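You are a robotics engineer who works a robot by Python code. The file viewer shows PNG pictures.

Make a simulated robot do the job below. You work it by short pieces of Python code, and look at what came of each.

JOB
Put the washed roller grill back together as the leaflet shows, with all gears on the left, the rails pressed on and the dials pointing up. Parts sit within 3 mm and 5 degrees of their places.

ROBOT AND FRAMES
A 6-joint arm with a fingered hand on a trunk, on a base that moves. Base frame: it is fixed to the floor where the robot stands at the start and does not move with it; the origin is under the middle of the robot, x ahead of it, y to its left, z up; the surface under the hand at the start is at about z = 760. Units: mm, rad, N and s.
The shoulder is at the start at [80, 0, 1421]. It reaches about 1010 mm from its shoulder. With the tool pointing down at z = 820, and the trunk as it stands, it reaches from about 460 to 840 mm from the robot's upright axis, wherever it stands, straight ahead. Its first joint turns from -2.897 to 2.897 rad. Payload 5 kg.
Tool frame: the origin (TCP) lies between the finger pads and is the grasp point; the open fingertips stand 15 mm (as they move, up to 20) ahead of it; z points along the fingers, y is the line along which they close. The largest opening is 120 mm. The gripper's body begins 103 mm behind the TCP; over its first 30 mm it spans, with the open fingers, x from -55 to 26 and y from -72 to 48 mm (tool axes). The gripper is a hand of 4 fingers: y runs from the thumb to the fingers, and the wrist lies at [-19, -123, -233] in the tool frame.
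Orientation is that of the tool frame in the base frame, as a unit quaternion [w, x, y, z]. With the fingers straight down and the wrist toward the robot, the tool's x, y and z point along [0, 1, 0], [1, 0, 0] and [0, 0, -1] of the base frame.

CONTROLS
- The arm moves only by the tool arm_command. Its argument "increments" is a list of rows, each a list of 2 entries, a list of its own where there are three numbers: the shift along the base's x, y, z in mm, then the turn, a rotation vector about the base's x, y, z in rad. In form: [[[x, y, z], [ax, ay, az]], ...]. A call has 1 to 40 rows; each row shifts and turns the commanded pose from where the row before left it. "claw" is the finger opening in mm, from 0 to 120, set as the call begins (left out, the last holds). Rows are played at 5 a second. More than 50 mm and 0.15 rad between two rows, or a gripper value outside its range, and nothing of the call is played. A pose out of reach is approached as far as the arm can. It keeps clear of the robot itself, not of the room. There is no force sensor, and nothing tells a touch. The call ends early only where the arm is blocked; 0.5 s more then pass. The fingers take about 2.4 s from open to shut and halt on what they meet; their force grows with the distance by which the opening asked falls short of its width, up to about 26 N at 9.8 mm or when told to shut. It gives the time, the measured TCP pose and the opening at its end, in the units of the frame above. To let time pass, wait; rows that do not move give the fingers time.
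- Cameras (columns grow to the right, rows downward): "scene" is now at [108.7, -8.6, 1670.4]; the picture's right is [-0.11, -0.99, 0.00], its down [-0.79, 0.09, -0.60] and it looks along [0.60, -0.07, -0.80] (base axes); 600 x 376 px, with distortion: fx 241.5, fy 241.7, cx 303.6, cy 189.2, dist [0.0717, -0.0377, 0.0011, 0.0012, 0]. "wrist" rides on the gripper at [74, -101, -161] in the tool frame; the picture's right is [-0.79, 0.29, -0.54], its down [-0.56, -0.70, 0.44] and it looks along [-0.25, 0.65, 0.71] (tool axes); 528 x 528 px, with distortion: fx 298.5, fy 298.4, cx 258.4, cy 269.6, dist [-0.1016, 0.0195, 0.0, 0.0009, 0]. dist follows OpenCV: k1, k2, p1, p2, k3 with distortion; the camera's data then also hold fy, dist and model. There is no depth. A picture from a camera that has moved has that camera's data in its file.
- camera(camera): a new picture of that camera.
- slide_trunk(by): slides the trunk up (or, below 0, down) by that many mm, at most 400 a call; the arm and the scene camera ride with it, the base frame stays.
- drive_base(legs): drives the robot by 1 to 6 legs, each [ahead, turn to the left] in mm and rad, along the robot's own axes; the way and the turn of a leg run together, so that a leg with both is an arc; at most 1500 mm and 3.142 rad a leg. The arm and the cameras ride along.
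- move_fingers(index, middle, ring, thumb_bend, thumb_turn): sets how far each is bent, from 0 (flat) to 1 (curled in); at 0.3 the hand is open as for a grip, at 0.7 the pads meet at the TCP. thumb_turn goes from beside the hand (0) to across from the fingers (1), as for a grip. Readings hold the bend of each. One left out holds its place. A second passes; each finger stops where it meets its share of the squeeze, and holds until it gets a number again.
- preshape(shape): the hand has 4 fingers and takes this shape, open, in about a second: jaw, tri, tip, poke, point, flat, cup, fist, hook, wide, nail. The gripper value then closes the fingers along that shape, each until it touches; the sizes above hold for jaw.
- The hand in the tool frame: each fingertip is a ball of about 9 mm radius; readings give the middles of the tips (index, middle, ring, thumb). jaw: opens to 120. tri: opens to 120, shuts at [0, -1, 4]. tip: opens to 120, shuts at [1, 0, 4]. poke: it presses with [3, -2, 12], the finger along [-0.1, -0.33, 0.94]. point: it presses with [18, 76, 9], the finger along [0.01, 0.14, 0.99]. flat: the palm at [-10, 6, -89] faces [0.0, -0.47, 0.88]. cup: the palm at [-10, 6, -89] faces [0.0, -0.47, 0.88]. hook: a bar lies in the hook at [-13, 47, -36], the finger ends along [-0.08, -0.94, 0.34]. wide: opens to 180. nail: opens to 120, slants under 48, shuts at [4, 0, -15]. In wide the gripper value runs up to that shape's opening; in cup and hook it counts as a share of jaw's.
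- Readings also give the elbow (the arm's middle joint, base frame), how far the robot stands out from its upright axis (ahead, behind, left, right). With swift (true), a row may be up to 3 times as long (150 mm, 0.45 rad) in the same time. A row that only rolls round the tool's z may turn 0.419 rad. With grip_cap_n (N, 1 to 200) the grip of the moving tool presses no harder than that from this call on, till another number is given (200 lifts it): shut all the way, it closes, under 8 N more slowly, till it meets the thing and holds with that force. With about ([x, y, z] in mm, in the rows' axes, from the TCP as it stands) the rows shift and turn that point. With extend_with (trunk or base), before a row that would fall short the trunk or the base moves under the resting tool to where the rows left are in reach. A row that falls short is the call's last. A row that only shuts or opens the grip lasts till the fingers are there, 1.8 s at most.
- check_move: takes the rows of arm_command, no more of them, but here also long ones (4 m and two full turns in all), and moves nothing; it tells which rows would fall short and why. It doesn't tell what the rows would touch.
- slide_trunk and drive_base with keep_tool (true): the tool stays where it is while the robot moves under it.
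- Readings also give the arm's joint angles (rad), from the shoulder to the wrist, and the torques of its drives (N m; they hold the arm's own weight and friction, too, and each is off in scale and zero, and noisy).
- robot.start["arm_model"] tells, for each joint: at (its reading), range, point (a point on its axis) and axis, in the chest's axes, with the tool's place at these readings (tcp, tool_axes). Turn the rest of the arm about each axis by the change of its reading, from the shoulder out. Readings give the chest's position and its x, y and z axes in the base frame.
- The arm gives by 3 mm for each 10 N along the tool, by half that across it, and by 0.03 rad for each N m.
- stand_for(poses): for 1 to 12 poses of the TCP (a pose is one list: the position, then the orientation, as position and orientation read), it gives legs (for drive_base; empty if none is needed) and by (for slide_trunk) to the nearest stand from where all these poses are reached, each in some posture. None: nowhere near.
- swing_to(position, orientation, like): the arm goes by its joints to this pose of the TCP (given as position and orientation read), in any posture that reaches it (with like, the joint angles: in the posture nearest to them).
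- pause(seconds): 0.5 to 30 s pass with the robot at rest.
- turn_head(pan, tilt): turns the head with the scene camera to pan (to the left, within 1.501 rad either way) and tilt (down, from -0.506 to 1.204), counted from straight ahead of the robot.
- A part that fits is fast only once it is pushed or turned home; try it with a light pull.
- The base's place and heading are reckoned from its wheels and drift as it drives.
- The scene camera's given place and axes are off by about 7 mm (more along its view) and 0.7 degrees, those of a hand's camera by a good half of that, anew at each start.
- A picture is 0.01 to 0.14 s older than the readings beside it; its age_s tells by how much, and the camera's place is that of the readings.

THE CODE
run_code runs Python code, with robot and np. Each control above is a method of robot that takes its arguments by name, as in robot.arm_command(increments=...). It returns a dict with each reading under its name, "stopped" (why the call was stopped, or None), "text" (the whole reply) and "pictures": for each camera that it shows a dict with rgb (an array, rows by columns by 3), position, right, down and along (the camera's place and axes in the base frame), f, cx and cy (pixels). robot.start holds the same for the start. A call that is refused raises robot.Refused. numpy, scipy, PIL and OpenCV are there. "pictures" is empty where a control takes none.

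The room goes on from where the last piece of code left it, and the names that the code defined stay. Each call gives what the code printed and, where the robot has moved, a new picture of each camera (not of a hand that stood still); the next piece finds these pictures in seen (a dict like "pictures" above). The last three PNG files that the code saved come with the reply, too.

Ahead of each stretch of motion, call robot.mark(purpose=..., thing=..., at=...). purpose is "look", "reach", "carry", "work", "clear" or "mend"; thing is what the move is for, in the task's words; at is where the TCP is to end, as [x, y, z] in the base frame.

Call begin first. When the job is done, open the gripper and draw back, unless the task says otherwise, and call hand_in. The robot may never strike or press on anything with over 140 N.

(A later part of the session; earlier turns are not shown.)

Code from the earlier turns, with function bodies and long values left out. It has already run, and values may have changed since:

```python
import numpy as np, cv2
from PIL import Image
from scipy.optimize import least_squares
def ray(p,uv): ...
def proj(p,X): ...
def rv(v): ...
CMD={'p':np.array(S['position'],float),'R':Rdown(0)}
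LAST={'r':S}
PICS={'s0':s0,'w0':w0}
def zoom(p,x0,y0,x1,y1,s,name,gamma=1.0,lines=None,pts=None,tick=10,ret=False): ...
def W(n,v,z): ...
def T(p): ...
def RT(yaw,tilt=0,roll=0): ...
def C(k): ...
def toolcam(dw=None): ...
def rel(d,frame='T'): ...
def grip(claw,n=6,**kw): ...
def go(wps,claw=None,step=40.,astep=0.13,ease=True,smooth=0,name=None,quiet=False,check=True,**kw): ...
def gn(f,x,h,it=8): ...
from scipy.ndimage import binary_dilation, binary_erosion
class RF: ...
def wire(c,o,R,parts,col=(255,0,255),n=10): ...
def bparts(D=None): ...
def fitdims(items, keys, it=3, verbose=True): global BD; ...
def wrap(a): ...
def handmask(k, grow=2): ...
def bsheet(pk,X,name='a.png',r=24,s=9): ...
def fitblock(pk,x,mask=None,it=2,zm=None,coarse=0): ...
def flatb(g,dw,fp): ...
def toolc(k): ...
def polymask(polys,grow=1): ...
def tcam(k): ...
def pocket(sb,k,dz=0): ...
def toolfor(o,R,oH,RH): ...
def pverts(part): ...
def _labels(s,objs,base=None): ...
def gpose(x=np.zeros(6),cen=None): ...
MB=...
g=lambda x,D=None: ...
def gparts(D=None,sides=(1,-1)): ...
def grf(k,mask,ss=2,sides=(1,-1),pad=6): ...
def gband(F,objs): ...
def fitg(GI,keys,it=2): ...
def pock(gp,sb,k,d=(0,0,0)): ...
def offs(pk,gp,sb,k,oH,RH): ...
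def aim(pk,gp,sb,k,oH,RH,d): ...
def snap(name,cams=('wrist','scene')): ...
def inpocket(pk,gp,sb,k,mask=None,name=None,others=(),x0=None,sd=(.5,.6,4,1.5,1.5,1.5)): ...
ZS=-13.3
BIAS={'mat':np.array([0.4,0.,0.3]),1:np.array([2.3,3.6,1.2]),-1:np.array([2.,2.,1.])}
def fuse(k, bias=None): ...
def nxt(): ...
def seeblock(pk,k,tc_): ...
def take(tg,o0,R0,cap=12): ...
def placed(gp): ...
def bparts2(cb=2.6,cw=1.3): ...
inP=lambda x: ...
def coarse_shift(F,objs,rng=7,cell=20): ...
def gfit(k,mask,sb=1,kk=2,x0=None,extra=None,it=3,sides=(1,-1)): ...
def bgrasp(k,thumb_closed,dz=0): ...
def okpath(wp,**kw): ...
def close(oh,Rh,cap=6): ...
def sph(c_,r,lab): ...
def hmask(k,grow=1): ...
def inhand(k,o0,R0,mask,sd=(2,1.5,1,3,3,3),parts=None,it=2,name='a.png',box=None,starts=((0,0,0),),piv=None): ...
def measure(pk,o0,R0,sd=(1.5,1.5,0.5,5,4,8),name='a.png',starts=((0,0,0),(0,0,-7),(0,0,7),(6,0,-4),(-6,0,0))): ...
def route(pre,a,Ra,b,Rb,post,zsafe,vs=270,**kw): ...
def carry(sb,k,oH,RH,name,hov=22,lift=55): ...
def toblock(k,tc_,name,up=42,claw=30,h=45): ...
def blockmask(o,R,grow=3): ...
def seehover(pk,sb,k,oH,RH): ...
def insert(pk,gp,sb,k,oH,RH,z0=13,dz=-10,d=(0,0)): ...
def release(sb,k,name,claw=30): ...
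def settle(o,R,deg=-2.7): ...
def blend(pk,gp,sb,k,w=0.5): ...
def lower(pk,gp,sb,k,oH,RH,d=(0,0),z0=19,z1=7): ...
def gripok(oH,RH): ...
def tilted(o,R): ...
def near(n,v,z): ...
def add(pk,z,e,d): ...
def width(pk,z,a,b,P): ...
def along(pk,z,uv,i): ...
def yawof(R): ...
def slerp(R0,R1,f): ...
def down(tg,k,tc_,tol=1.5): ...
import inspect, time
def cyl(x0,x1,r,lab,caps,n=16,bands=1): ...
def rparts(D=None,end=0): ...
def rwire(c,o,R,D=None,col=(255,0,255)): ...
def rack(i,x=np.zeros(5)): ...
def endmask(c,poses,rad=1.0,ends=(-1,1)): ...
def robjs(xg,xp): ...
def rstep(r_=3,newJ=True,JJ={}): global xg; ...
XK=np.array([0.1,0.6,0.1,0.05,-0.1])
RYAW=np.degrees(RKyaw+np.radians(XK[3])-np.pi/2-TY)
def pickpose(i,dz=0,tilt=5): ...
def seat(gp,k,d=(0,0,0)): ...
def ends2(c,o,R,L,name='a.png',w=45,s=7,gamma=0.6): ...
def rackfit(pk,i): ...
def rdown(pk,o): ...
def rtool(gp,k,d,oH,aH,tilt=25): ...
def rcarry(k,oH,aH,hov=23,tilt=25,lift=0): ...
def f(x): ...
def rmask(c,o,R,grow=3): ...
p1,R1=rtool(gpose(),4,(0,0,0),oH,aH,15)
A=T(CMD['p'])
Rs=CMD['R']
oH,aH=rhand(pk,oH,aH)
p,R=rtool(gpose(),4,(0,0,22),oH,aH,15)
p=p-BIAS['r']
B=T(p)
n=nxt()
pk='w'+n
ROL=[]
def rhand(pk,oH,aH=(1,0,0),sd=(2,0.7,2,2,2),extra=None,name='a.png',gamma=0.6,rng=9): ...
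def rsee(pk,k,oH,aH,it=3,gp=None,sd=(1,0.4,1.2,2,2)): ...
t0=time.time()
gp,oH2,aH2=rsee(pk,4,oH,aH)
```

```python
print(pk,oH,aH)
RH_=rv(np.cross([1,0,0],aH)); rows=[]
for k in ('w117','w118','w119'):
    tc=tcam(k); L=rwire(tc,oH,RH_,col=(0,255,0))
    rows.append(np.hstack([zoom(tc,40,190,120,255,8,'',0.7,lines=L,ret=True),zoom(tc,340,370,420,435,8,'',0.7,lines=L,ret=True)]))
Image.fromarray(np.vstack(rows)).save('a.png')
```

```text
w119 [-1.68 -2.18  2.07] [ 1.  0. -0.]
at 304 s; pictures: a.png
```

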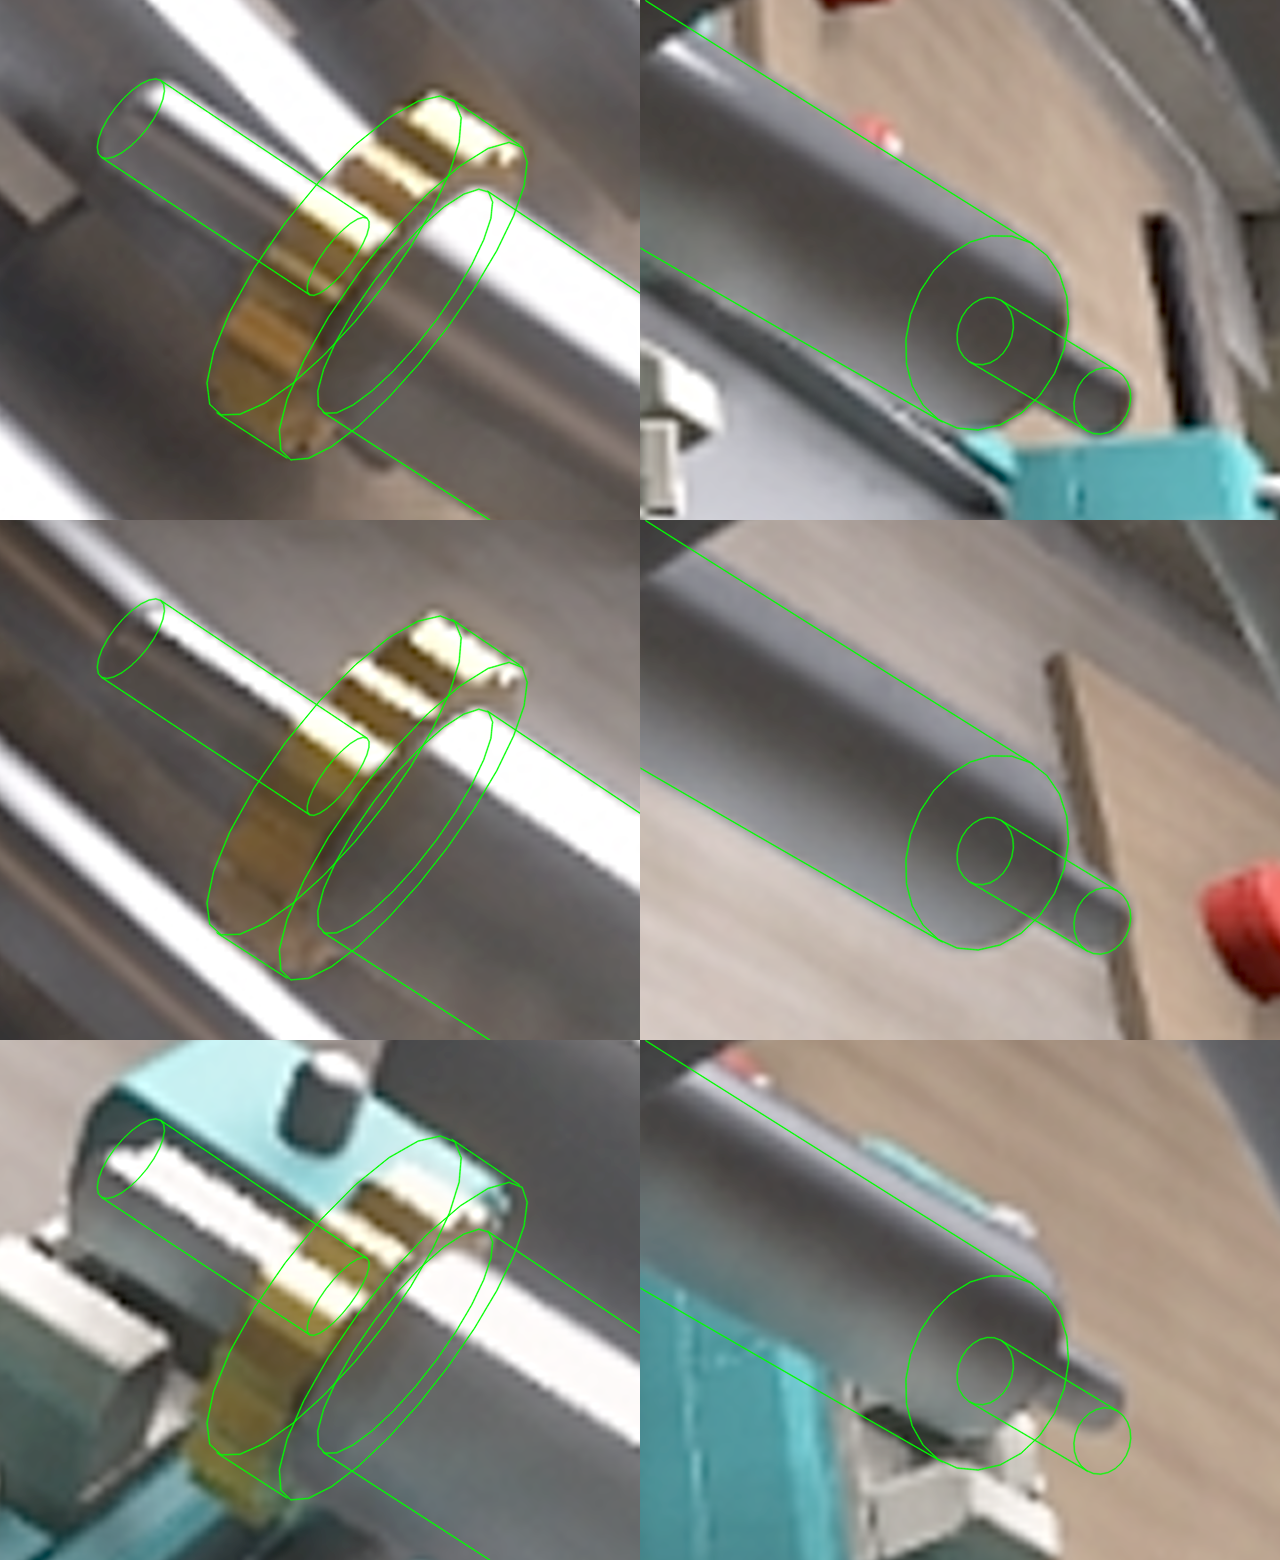

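```python
def rclick(oH,aH,dL,dR,sy=0.6):
    tc=toolcam(); pts=lambda o,a:proj(tc,[o+a*131.7,o-a*148]); u=pts(oH,aH)+[dL,dR]
    un=lambda x:(oH+x[:3],(aH+[0,x[3]/150,x[4]/150])/np.linalg.norm(aH+[0,x[3]/150,x[4]/150]))
    x=least_squares(lambda x:np.r_[(pts(*un(x))-u).ravel()/0.5,x[:3]/[0.6,sy,1.0],x[3]/5,x[4]/3],np.zeros(5)).x; o,a=un(x); print('click',o.round(2),(o+a*152.5).round(1),(o-a*152.5).round(1),'res',(pts(o,a)-u).round(1).ravel()); return o,a
o1,a1=rclick(oH,aH,(-2.5,3.5),(-0.8,-5.2))
o2,a2=rhand(pk,o1,a1,sd=(1,0.5,1,1,1),rng=0)
```

```text
click [-2.09 -1.7   2.41] [150.4  -5.7   1.5] [-154.5    2.3    3.4] res [-0.2 -0.1  0.1  0.2]
coarse [np.float64(0.0), np.float64(0.0)] in hand [-2.18 -2.37  1.54] ends L [150.2  -6.9  -0.5] R [-154.6    2.1    3.5] cost 1.14
at 304 s; pictures: a.png
```

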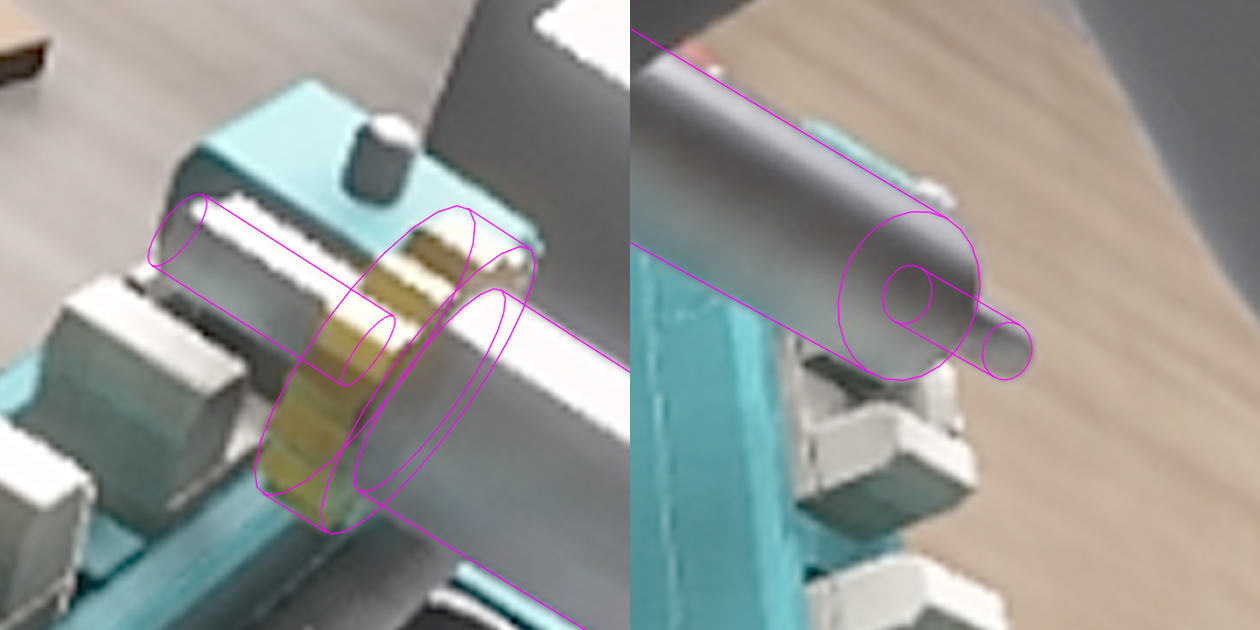

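```python
oH=(o1+o2)/2; aH=(a1+a2)/2
def raim(pk,gp,k,oH,aH,d,tilt):
    pt,Rt=toolc(pk); p,R=rtool(gp,k,d,oH,aH,tilt); p0,R0=PICS[pk]['cmd']; return p0+(p-pt),R@Rt.T@R0
def roffs(pk,gp,k,o,a):
    pt,Rt=toolc(pk); s0=seat(gp,k)[0]; print('ends - seat  L',(gp[1].T@(pt+Rt@(o+a*151)-s0)-[0,151,0]).round(2),'R',(gp[1].T@(pt+Rt@(o-a*151)-s0)+[0,151,0]).round(2),'bias',((pt-PICS[pk]['cmd'][0])-(s0-seat(gpose(),k)[0])).round(1))
def rshow(pk,gp,k,o,a,name='a.png'):
    c=C(pk); pt,Rt=toolc(pk); Rw=Rt@rv(np.cross([1,0,0],a)); L=rwire(c,pt+Rt@o,Rw,col=(0,255,0))+sum([wire(c,*pock(gp,s_,k,(0,0,ZS)),bparts()) for s_ in(1,-1)],[])
    u=np.round(proj(c,[pt+Rt@(o+a*140)-[0,0,4],pt+Rt@(o-a*143)-[0,0,4]]))
    Image.fromarray(np.vstack([np.hstack([zoom(c,x-42,y-36,x+42,y+36,9,'',0.7,lines=l,ret=True) for x,y in u]) for l in(L,None)])).save(name)
def rgrill(pk,k,oH,aH,it=3):
    c=C(pk); pt,Rt=toolc(pk); M=MB&handmask(pk,2)&rmask(c,pt+Rt@oH,Rt@rv(np.cross([1,0,0],aH)),7)
    for j in ROL: M&=rmask(c,*seat(gpose(),j),5)
    return gfit(pk,M,1,k,extra=placed,it=it)
roffs(pk,gp,4,oH,aH)
n=nxt(); go([raim(pk,gp,4,oH,aH,(0,-0.6,20),15),raim(pk,gp,4,oH,aH,(0,-0.6,16),15)],step=4,astep=0.012,name=n); pk='w'+n
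gp=rgrill(pk,4,oH,aH); o2,a2=rhand(pk,oH,aH,sd=(1,0.5,1,1,1),rng=0,name=None); roffs(pk,gp,4,oH,aH); roffs(pk,gp,4,o2,a2); rshow(pk,gp,4,oH,aH)
```

```text
ends - seat  L [-6.35 -0.55 20.75] R [ 1.3  -0.45 21.28] bias [-1.7  1.3  0.4]
t 305.2 pos [ 761.1 -146.7  888.2] err [0.56 4.14 2.26] aerr deg [ 0.25  0.53 -0.12] w 17.1 stop None
  q [0.791, 0.367, 0.0, 1.435, 0.663, -1.164, -0.86] tq [0.48, 21.71, 0.02, 10.83, 1.4, 1.21, 0.22] chest [253.0, 358.8, 1406.9] elbow [414.5, 178.9, 1040.9]
shift [-1. -6.] grill dx [ 1.49  2.24  1.98  0.15 -0.43  0.05] cost 0.237
coarse [np.float64(0.0), np.float64(0.0)] in hand [-2.68 -3.03  0.48] ends L [149.7  -8.3  -3.2] R [-155.     2.3    4.2] cost 1.06
ends - seat  L [-0.59 -0.21 16.68] R [ 0.38 -0.21 15.84] bias [-1.7  1.7  0.6]
ends - seat  L [-3.51 -0.76 19.74] R [ 0.6  -0.69 15.16] bias [-1.7  1.7  0.6]
at 305 s; pictures: scene, wrist, a.png
```

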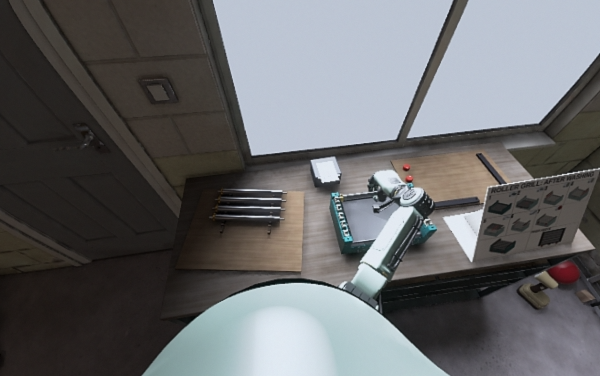

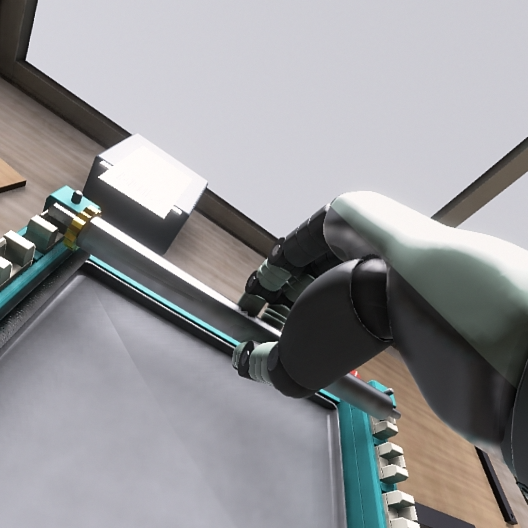

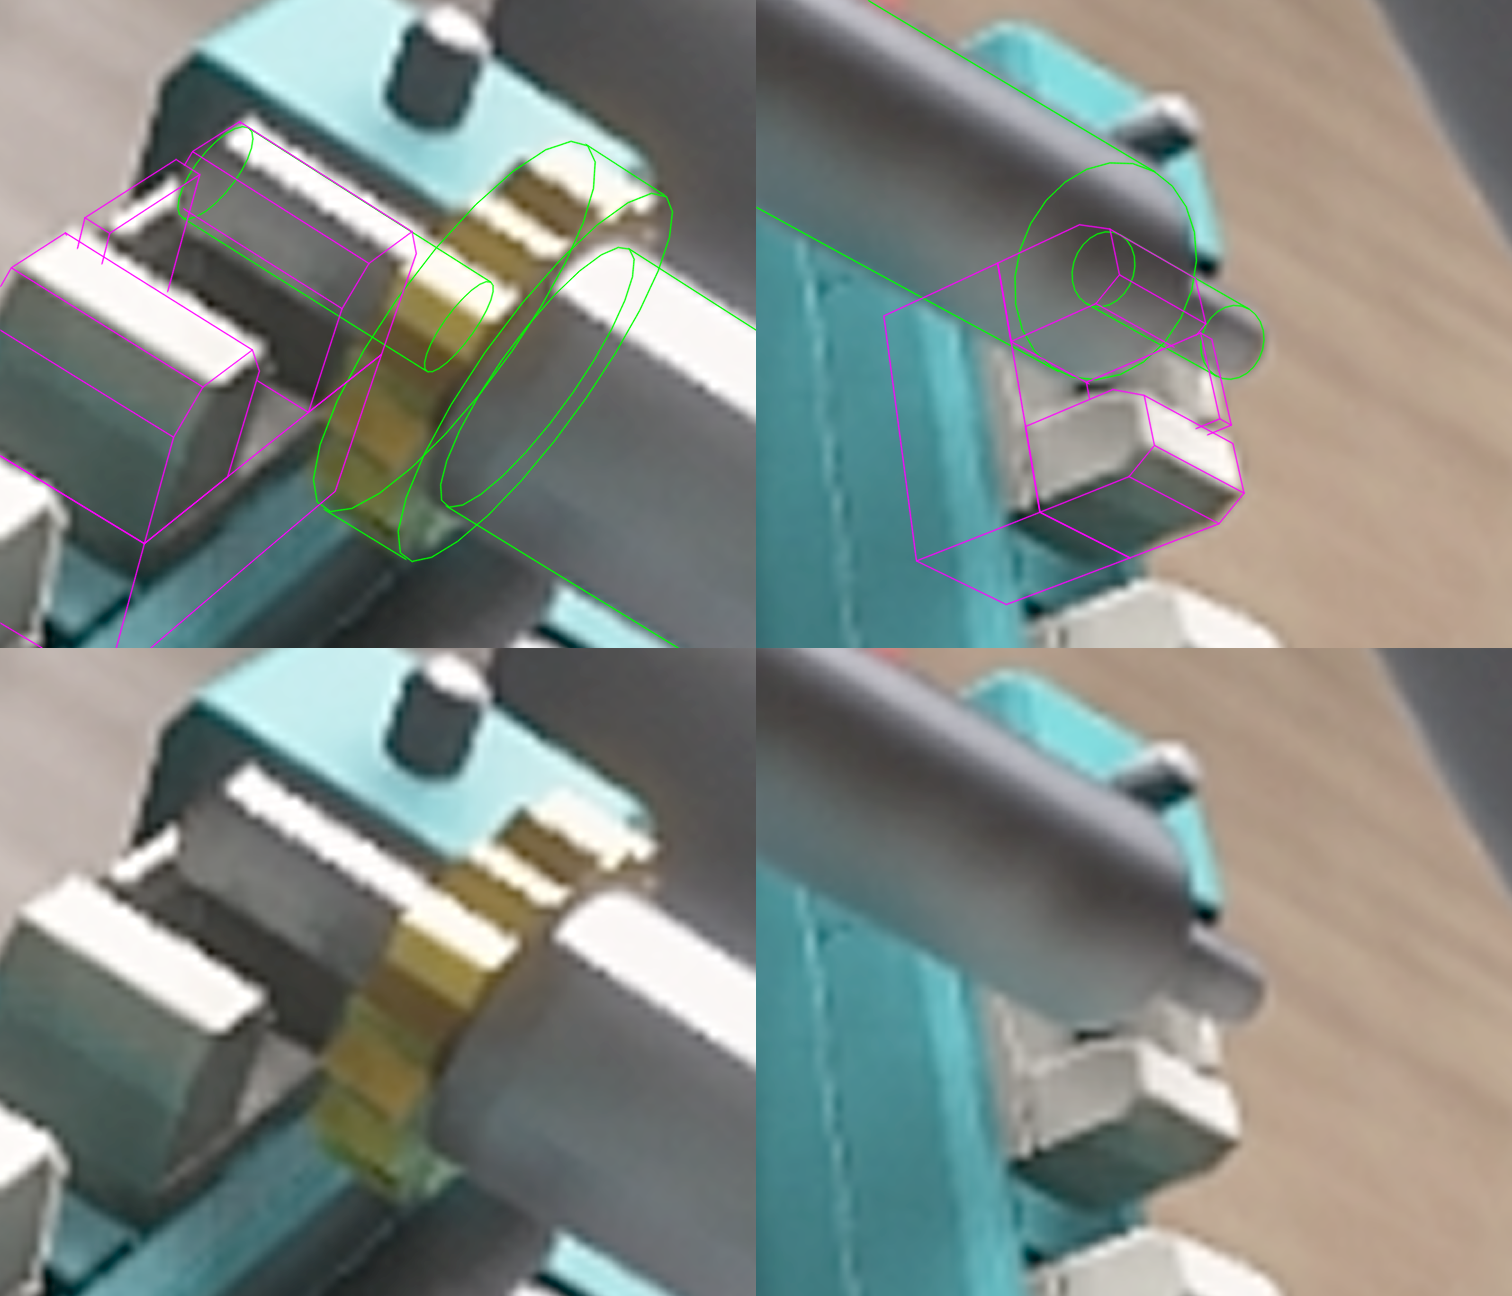

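```python
n=nxt(); go([raim(pk,gp,4,oH,aH,(0.2,-0.5,10),15),raim(pk,gp,4,oH,aH,(0.2,-0.5,1.5),15)],step=5,name=n); pk='w'+n
gp=rgrill(pk,4,oH,aH); roffs(pk,gp,4,oH,aH); rshow(pk,gp,4,oH,aH)
```

```text
t 306.6 pos [ 761.2 -147.7  871.6] err [0.32 3.48 0.42] aerr deg [0.14 0.09 0.03] w 17.1 stop None
  q [0.794, 0.361, 0.0, 1.395, 0.684, -1.126, -0.895] tq [0.79, 21.3, -0.3, 10.65, 1.67, 1.21, 0.28] chest [253.0, 358.9, 1406.9] elbow [417.9, 180.8, 1039.0]
shift [-1. -3.] grill dx [ 0.36  0.99  1.65  0.05 -0.5   0.07] cost 0.3
ends - seat  L [-0.49 -0.94  2.23] R [ 0.59 -0.94  1.56] bias [-2.   1.4  1. ]
at 307 s; pictures: scene, wrist, a.png
```

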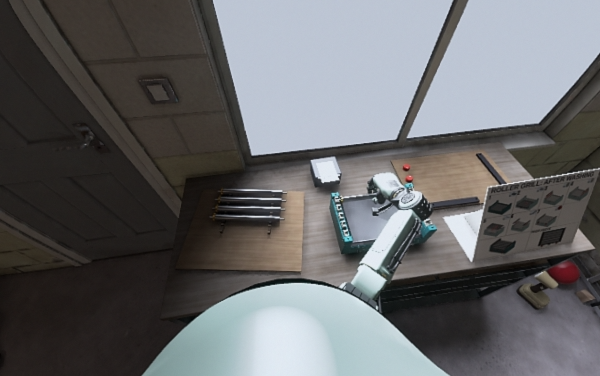

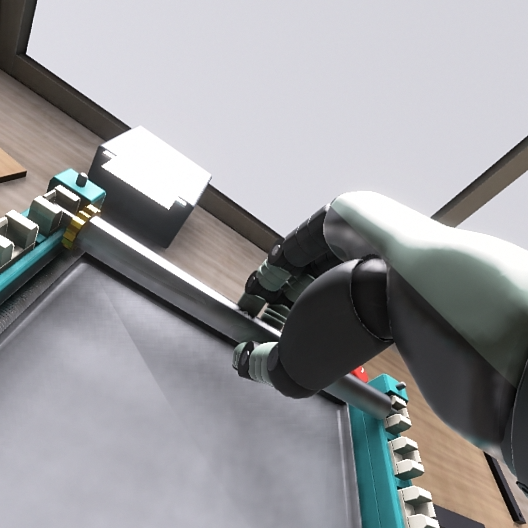

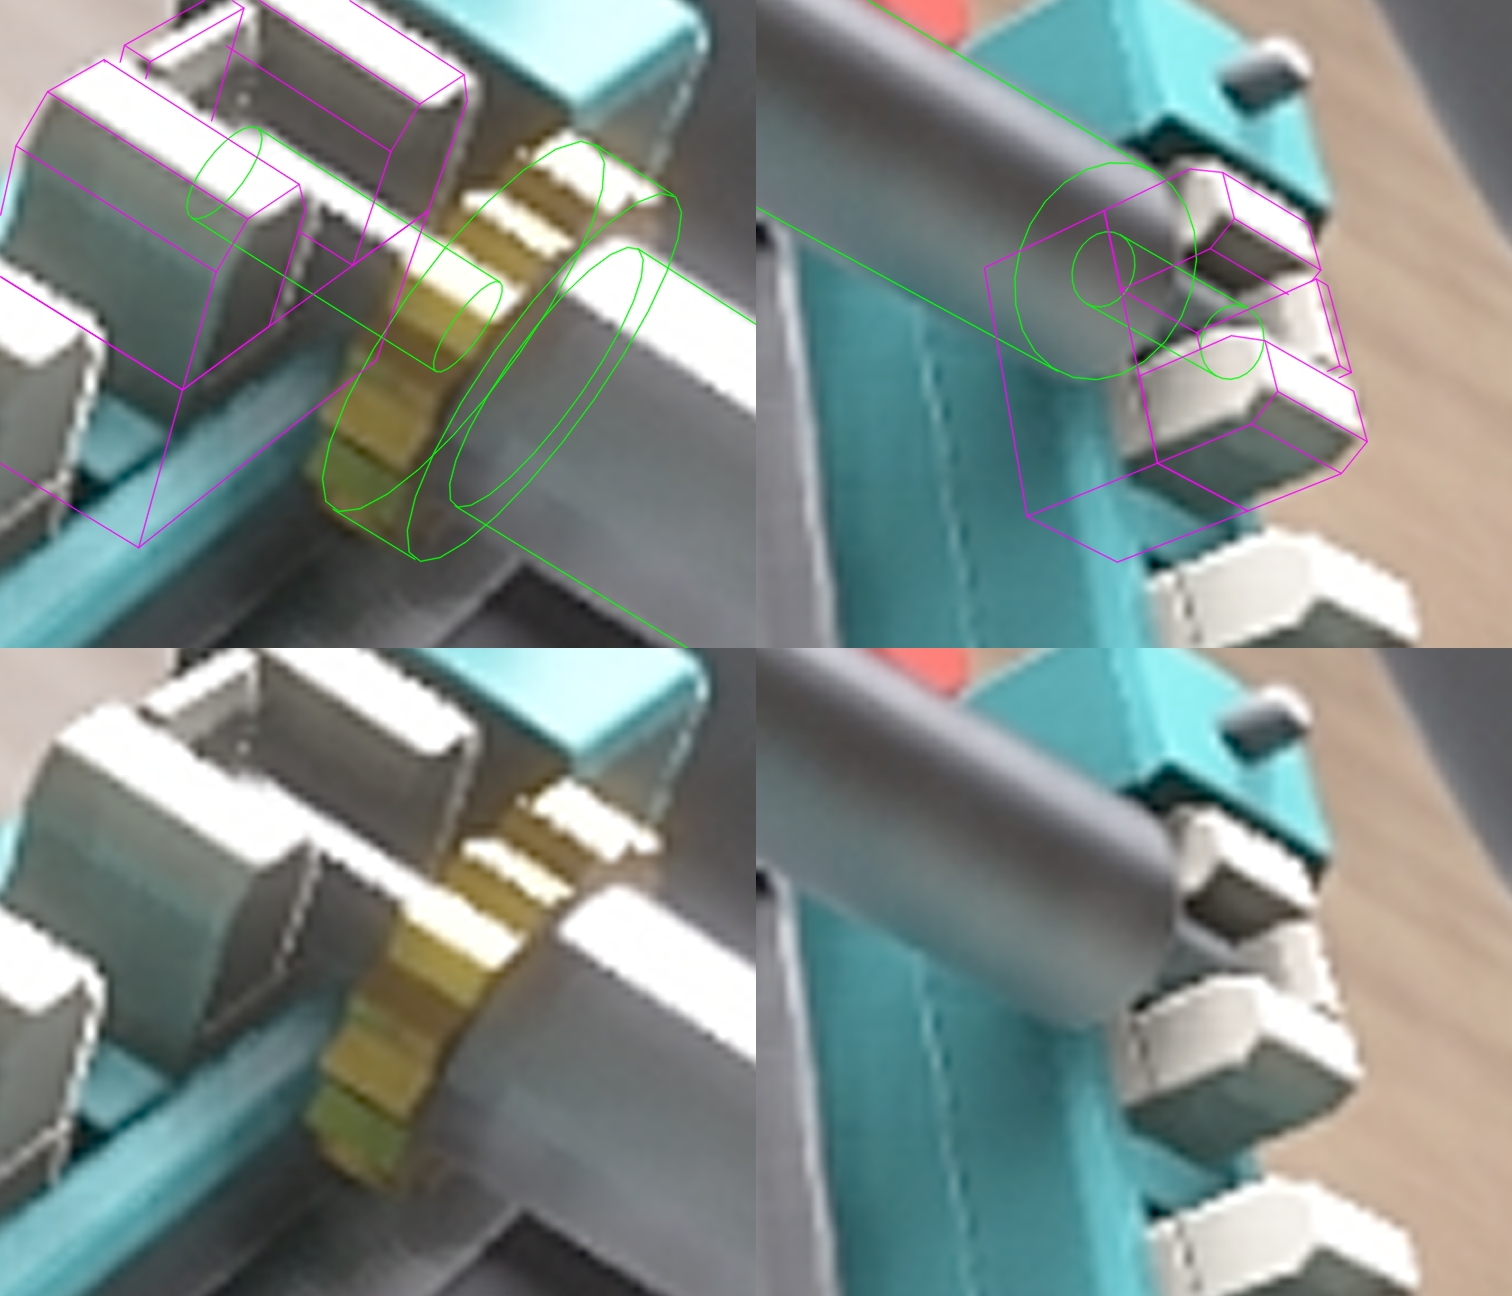

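```python
robot.mark(purpose='clear',thing='roller 1',at=rel([0,0,50]).tolist())
grip(29,1); n=nxt(); snap(n); pk='w'+n
gp=rgrill(pk,4,oH,aH); pt,Rt=toolc(pk); o,R=seat(gp,4,(0,-0.9,0)); oS,aS=Rt.T@(o-pt),Rt.T@R[:,0]; rshow(pk,gp,4,oS,aS); ROL.append(4)
ims=[]
for k in('w114','w120',pk):
    tc=tcam(k); ims.append(zoom(tc,220,230,320,400,6,'',0.55,pts=np.array(PICS[k]['rd']['fingertips'])[[0,1,3]],ret=True))
Image.fromarray(np.hstack(ims)).save('b.png')
```

```text
t 308.1 pos [ 759.5 -148.5  873.8] err [-1.38  2.68  2.62] aerr deg [0.14 0.09 0.03] w 30.6 stop None
  q [0.792, 0.361, 0.0, 1.396, 0.682, -1.126, -0.894] tq [0.84, 20.78, -0.24, 9.63, 1.2, 0.89, 0.17] chest [252.9, 359.0, 1406.9] elbow [417.9, 180.8, 1039.0]
  tips [[12.0, 22.9, 3.9], [-11.0, 24.3, 3.5], [-33.9, -9.4, -68.6], [0.7, -26.6, 3.8]] bend [0.61, 0.6, 0.97, 0.6, 1.0]
shift [-4. -3.] grill dx [-0.32  2.17  1.14  0.14 -0.53  0.12] cost 0.287
at 308 s; pictures: scene, wrist, a.png, b.png
```

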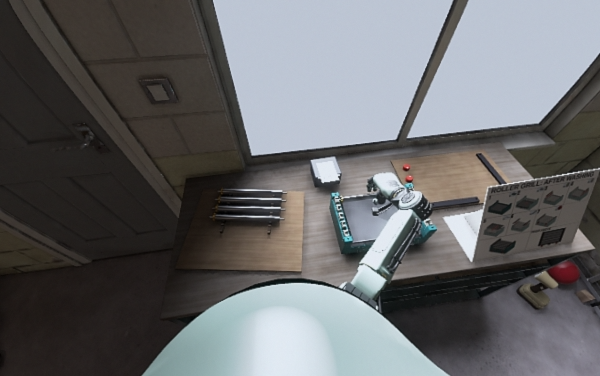

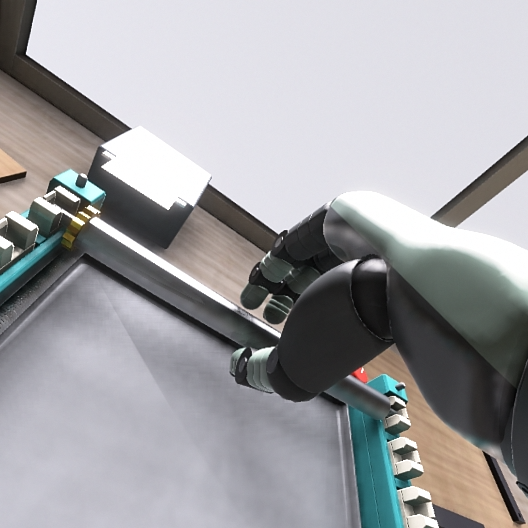

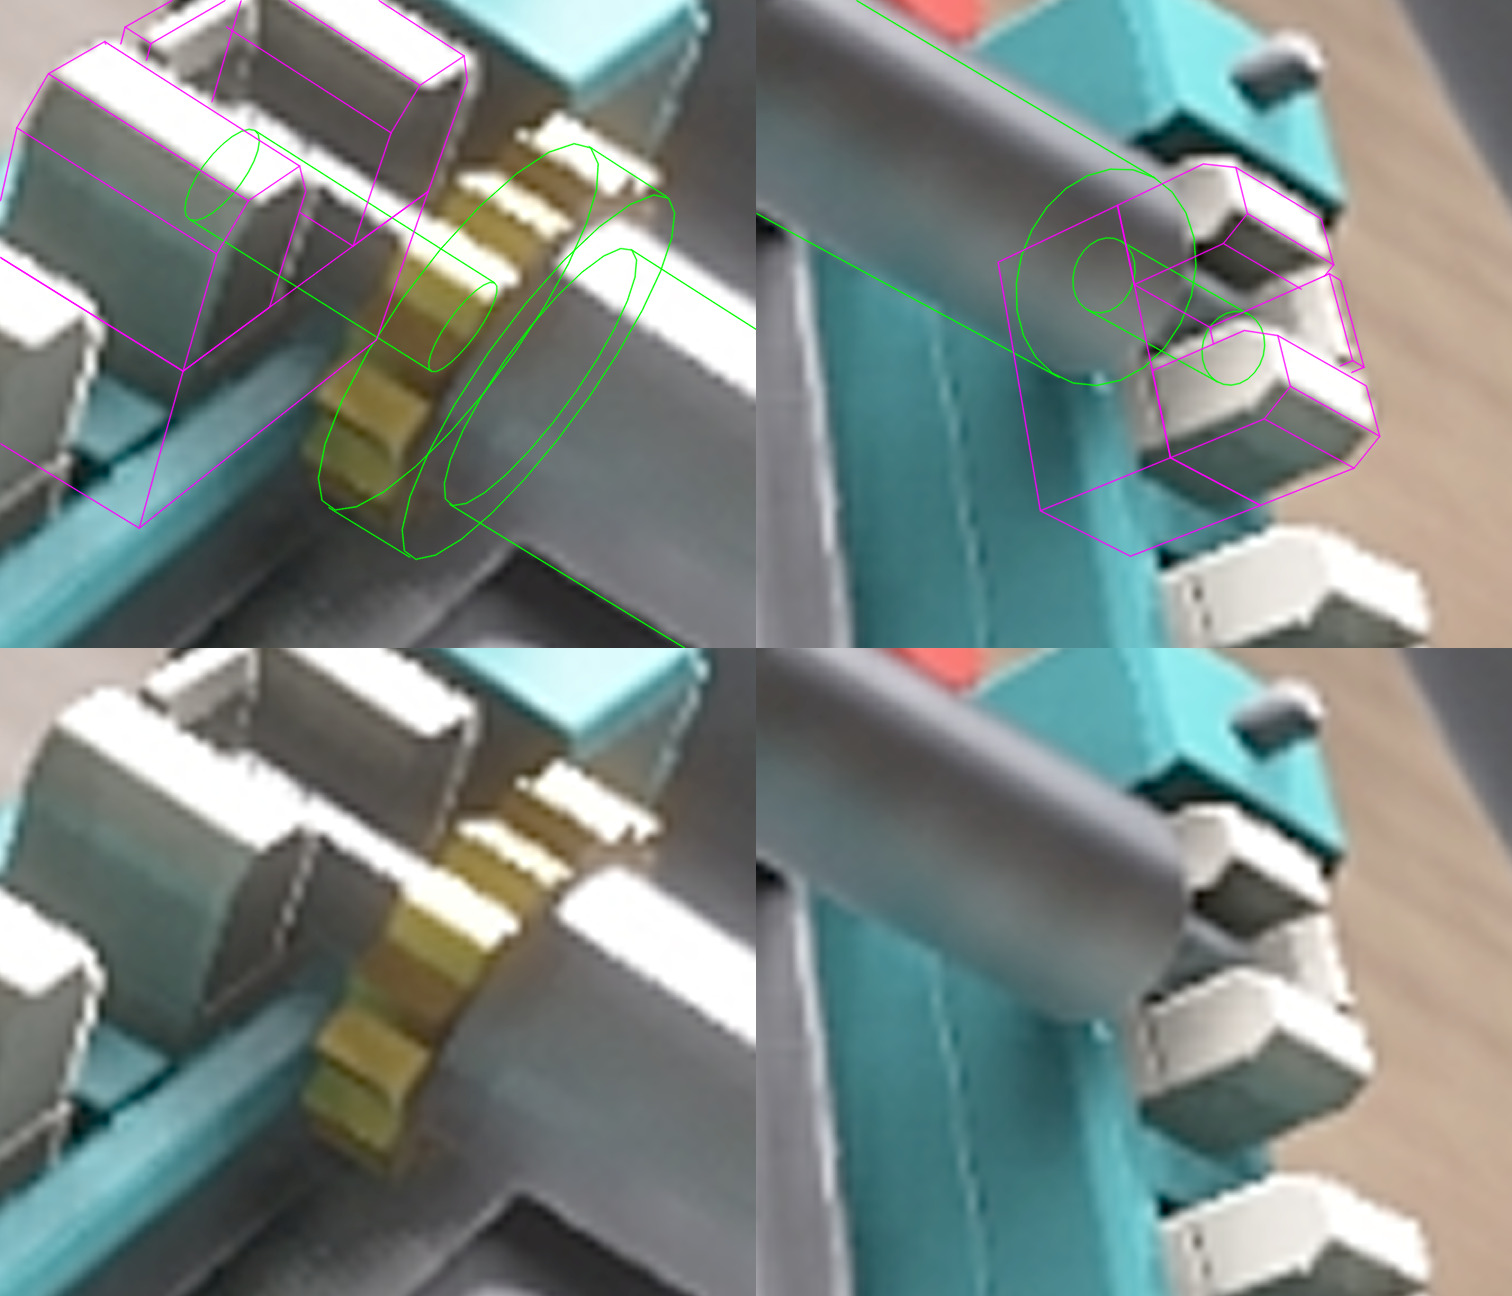

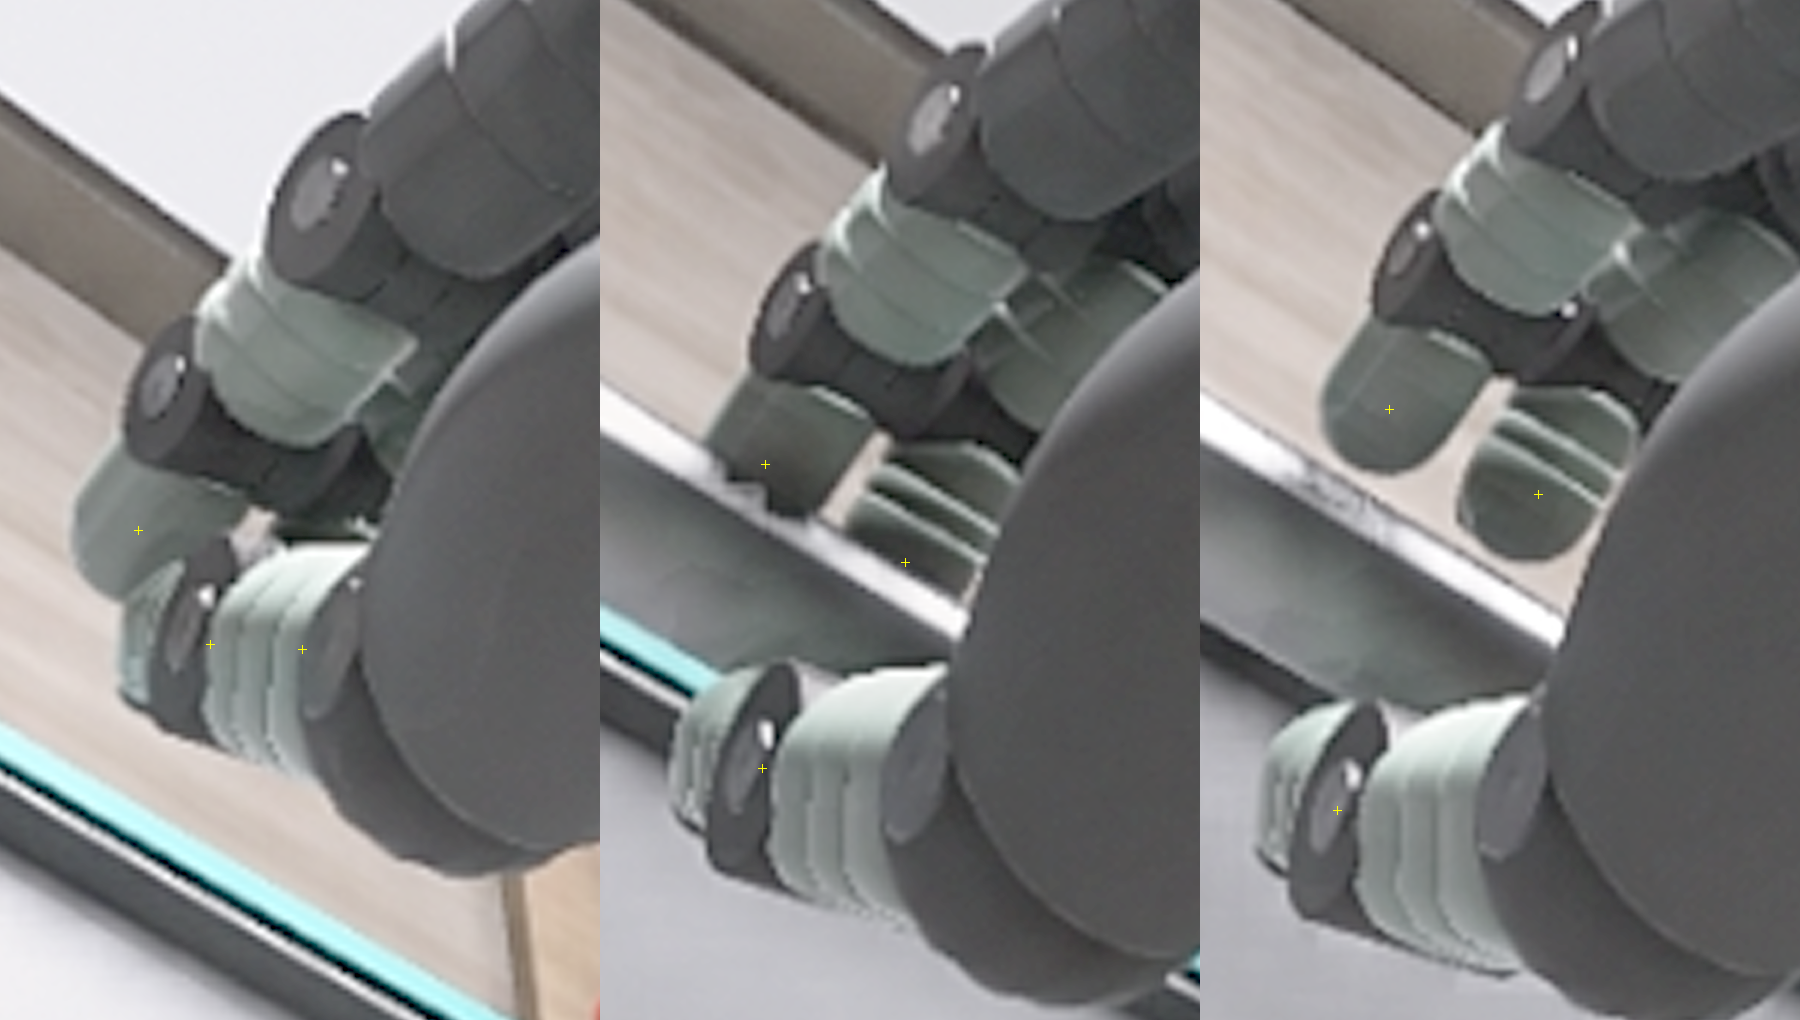

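```python
tc=toolcam()
def onx(uv,x):
    d=ray(tc,uv)[0]; return tc['position']+d*(x-tc['position'][0])/d[0]
for k,dip,pip,ip,mcp in(('w114',(247,294.2),(272.8,262.8),(250.8,335.8),(275,337.5)),('w120',(251.7,281.3),(275.8,250.3),(245,357.5),(272.5,357.5)),('w122',(254.7,272.5),(278.3,241.7),(242.5,364.7),(272,359.7))):
    tp=np.array(PICS[k]['rd']['fingertips']); print(k,tp[[0,1,3]].tolist())
    for dx in(7,9,11):
        a,b=onx(dip,tp[0,0]+dx),onx(pip,tp[0,0]+dx); t1,t2=onx(ip,dx+2),onx(mcp,dx+3)
        v=a-tp[0]; w=t1-tp[3]
        print('  ',dx,'DIP',a.round(1),'len %.1f slant %.0f'%(np.hypot(*v[1:]),np.degrees(np.arctan2(v[1],-v[2]))),'PIP',b.round(1),'%.1f'%np.linalg.norm(a-b),'| IP',t1.round(1),'len %.1f slant %.0f'%(np.hypot(*w[1:]),np.degrees(np.arctan2(-w[1],-w[2]))),t2.round(1))
print(robot.start['text'][:3000])
```

```text
w114 [[12.5, 3.9, 3.8], [-12.9, 2.2, 4.2], [-0.4, -4.9, 2.3]]
   7 DIP [19.5 17.2 -4.7] len 15.8 slant 57 PIP [ 19.5  32.7 -29.8] 29.4 | IP [  9.  -13.8 -11.7] len 16.6 slant 33 [ 10.  -26.6 -45.1]
   9 DIP [ 21.5  12.8 -10.5] len 16.9 slant 32 PIP [ 21.5  27.8 -34.7] 28.4 | IP [ 11.  -16.6 -16.3] len 22.0 slant 32 [ 12.  -29.  -48.9]
   11 DIP [ 23.5   8.5 -16.3] len 20.6 slant 13 PIP [ 23.5  22.9 -39.6] 27.3 | IP [ 13.  -19.3 -21. ] len 27.4 slant 32 [ 14.  -31.4 -52.6]
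w120 [[12.4, 13.8, 3.8], [-10.1, 13.7, 4.9], [-0.3, -20.9, 3.6]]
   7 DIP [19.4 30.6 -3.3] len 18.2 slant 67 PIP [ 19.4  47.8 -26.7] 29.1 | IP [  9.  -30.1 -14.4] len 20.3 slant 27 [ 10.  -39.4 -48.5]
   9 DIP [21.4 25.8 -9.1] len 17.6 slant 43 PIP [ 21.4  42.4 -31.7] 28.1 | IP [ 11.  -32.3 -19. ] len 25.4 slant 27 [ 12.  -41.4 -52.2]
   11 DIP [ 23.4  21.  -14.9] len 20.1 slant 21 PIP [ 23.4  37.  -36.7] 27.0 | IP [ 13.  -34.6 -23.6] len 30.5 slant 27 [ 14.  -43.4 -55.8]
w122 [[12.0, 22.9, 3.9], [-11.0, 24.3, 3.5], [0.7, -26.6, 3.8]]
   7 DIP [19.  41.6 -0.8] len 19.2 slant 76 PIP [ 19.   59.7 -24.4] 29.7 | IP [  9.  -34.9 -14.5] len 20.1 slant 24 [ 10.  -40.6 -48.7]
   9 DIP [21.  36.4 -6.7] len 17.1 slant 52 PIP [ 21.   53.9 -29.4] 28.7 | IP [ 11.  -37.  -19.1] len 25.1 slant 24 [ 12.  -42.6 -52.3]
   11 DIP [ 23.   31.3 -12.5] len 18.4 slant 27 PIP [ 23.   48.1 -34.5] 27.6 | IP [ 13.  -39.1 -23.7] len 30.2 slant 24 [ 14.  -44.5 -55.9]
time: 0.0
position: [702.9, 128.5, 1023.7]
orientation: [0.0, 0.707, 0.707, 0.0]
width: 119.6
shape: jaw
bend: [0.3, 0.3, 0.3, 0.3, 0.97]
fingertips: [[8.3, 68.3, 3.7], [-14.3, 68.9, 4.4], [-35.6, 69.6, -0.5], [0.7, -68.4, 2.2]]
joint angles: [-0.215, 0.476, 0.0, 1.763, -0.129, -1.604, 0.169]
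joint torques: [0.84, 22.71, -0.26, 8.99, -0.24, 1.28, 0.24]
elbow: [295.1, 48.8, 1075.8]
trunk travel left (down, up): [-700.0, 140.0]
robot x, y, heading: [3.9, -3.3, -0.001]
stands out: [795.0, 296.0, 338.0, 338.0]
chest position: [-0.3, 0.7, 1421.2]
chest axes: [[1.0, 0.0, -0.0001], [0.0, 1.0, 0.0], [0.0001, 0.0, 1.0]]
head pan, tilt: [-0.11, 0.925]
at 308 s; pictures: none, as the robot has not moved
```

```python
OHR=np.array([0,-3.,4.]); PT_=-7; BIAS['k']=np.array([0.,4.,1.])
def pickpose(i,dz=0,tilt=None):
    o,_=rack(i,XK); R=RT(RYAW,PT_ if tilt is None else tilt); return o-R@OHR+[0,0,dz]-BIAS['k'],R
def toroller(i,name,claw=None):
    p,R=pickpose(i); R0=CMD['R']; up=-R0[:,2]; up=(up+[0,0,1]); up/=np.linalg.norm(up); a=CMD['p']+up*45; A,B=T(a),T(p)
    robot.mark(purpose='reach',thing=name,at=p.tolist())
    wp=[(CMD['p']+up*18,R0),(a,R0)]
    for f,z in((0.15,935),(0.5,932),(0.85,890)):
        q=A+(B-A)*f; q[2]=z; wp.append((W(*q),slerp(R0,R,min(1,f/0.9))))
    wp+=[(p+[0,0,58],R),(p+[0,0,36],R)]
    assert okpath(wp,step=42,astep=0.13,smooth=1); n=nxt(); go(wp,claw=claw,step=42,smooth=1,name=n); print(LAST['r']['fingertips']); return 'w'+n
def rackfit(pk,i,ids=None):
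    c=C(pk); ids=ids or [j for j in RACK]; M=endmask(c,[rack(j,XK) for j in ids])&handmask(pk,4); yy,xx=np.nonzero(M)
    F=RF(c,[xx.min(),yy.min(),xx.max()+1,yy.max()+1],M,ss=2,sig=2.5); P=rparts(); sd=np.array([2,2,1.5,.3])
    g=lambda x:[(*rack(j,XK+np.r_[x,0]),P,10*j) for j in ids]; f=lambda x:np.r_[F.res(g(x),sc=0.03)*0.3,x/sd]; x=np.zeros(4)
    for r_ in(3,2): F.band(g(x),r=r_); x,cs=gn(f,x,[.3,.3,.3,.1],4)
    o,R=rack(i,XK+np.r_[x,0]); pt,Rt=toolc(pk); print('rack dx',x.round(2),'roller in tool',(Rt.T@(o-pt)).round(1),'axis',(Rt.T@R[:,0]).round(4),'bias',((pt-PICS[pk]['cmd'][0])-(o-rack(i,XK)[0])).round(1))
    ends2(c,o,R,sum([rwire(c,o_,R_) for o_,R_,_,_ in g(x)],[]),w=70,s=5); return o,R
RACK=[1,2,3,4]
pk=toroller(4,'roller 2'); o,R=rackfit(pk,4)
```

```text
t 311.8 pos [1027.7  286.8  828.6] err [-0.46  4.31  2.34] aerr deg [ 0.32  0.24 -0.49] w 29.3 stop None
  q [-0.223, 0.611, 0.0, 1.014, -0.202, -1.145, 0.424] tq [0.98, 25.51, -0.09, 9.76, -0.33, 1.03, 0.17] chest [252.8, 359.3, 1406.9] elbow [592.9, 322.6, 1099.6]
[[11.8, 23.5, 3.8], [-11.2, 23.6, 4.3], [-33.5, -7.1, -66.0], [0.8, -24.5, 4.1]]
rack dx [-0.04 -0.79 -0.3   0.03] roller in tool [ 0.5  4.  42.2] axis [ 1.   -0.01  0.  ] bias [-2.1  4.2  3.8]
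at 312 s; pictures: scene, wrist, a.png
```

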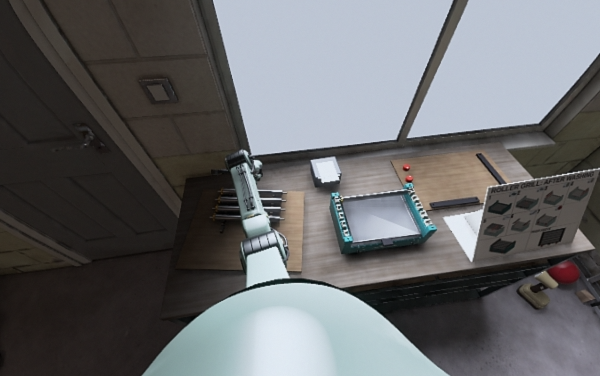

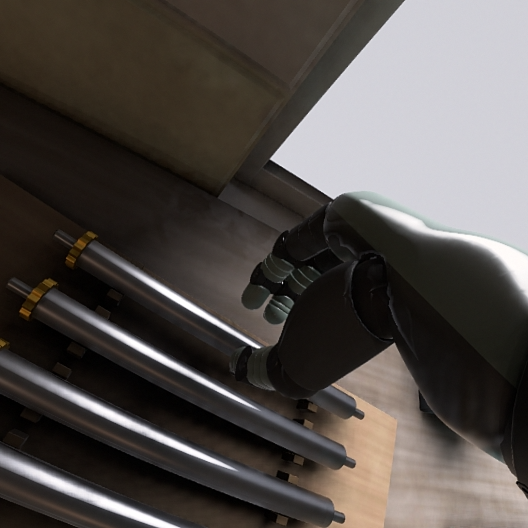

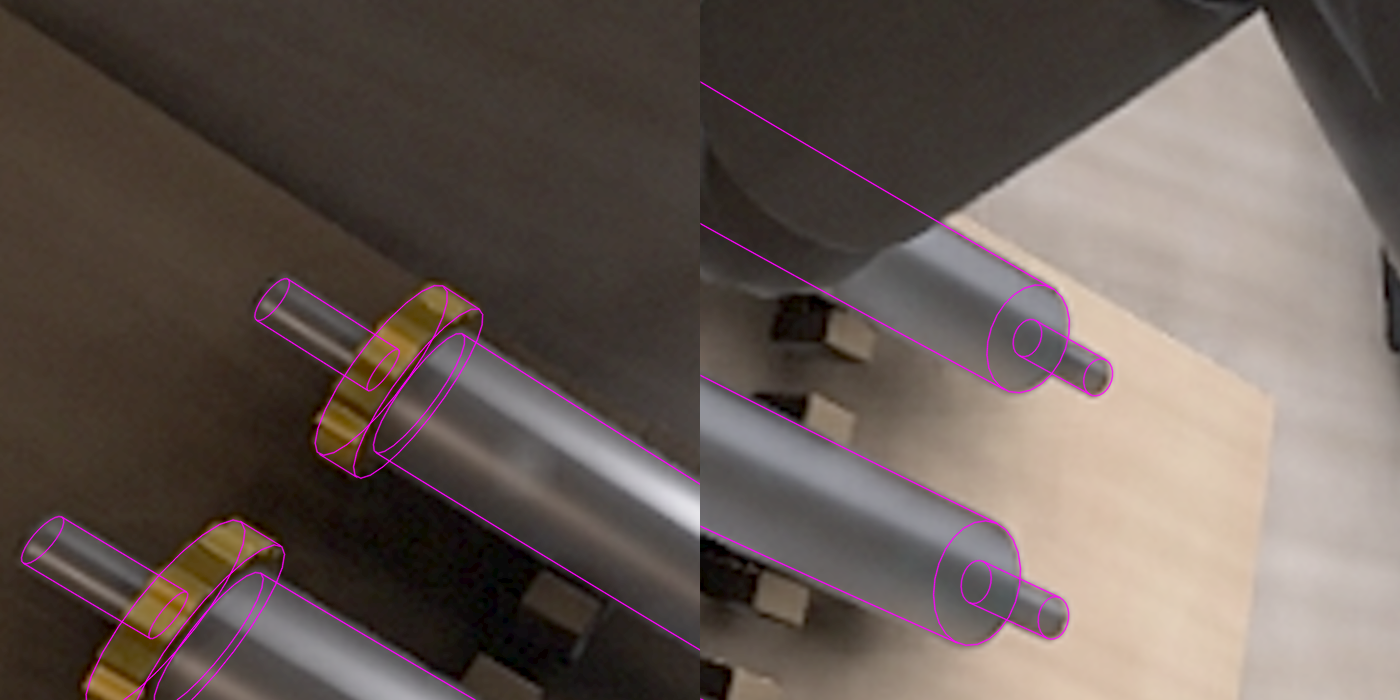

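```python
OHR=np.array([0,-2.6,3.8])
def rdown(pk,o,R):
    pt,Rt=toolc(pk); Q=rv(np.cross(Rt[:,0],R[:,0])*0.7); p=PICS[pk]['cmd'][0]+(o-Q@Rt@OHR-pt); R1=Q@PICS[pk]['cmd'][1]; n=nxt(); go([(p+[0,0,24],R1),(p,R1)],step=11,name=n); print(LAST['r']['fingertips']); return 'w'+n
pk=rdown(pk,o,R); o,R=rackfit(pk,4)
```

```text
t 313.3 pos [1029.6  286.6  790.5] err [-0.32  4.15  3.18] aerr deg [ 0.49  0.16 -0.1 ] w 29.3 stop None
  q [-0.222, 0.635, 0.0, 0.857, -0.211, -1.012, 0.443] tq [0.12, 26.01, -0.14, 9.3, -0.48, 1.1, 0.21] chest [252.9, 359.3, 1406.9] elbow [600.9, 323.4, 1102.2]
[[11.8, 23.5, 3.8], [-11.2, 23.6, 4.3], [-33.5, -7.1, -66.0], [0.8, -24.5, 4.1]]
rack dx [ 0.53 -1.72 -1.82 -0.02] roller in tool [ 0.2 -2.9  3.9] axis [1. 0. 0.] bias [-2.   3.9  3.9]
at 313 s; pictures: scene, wrist, a.png
```

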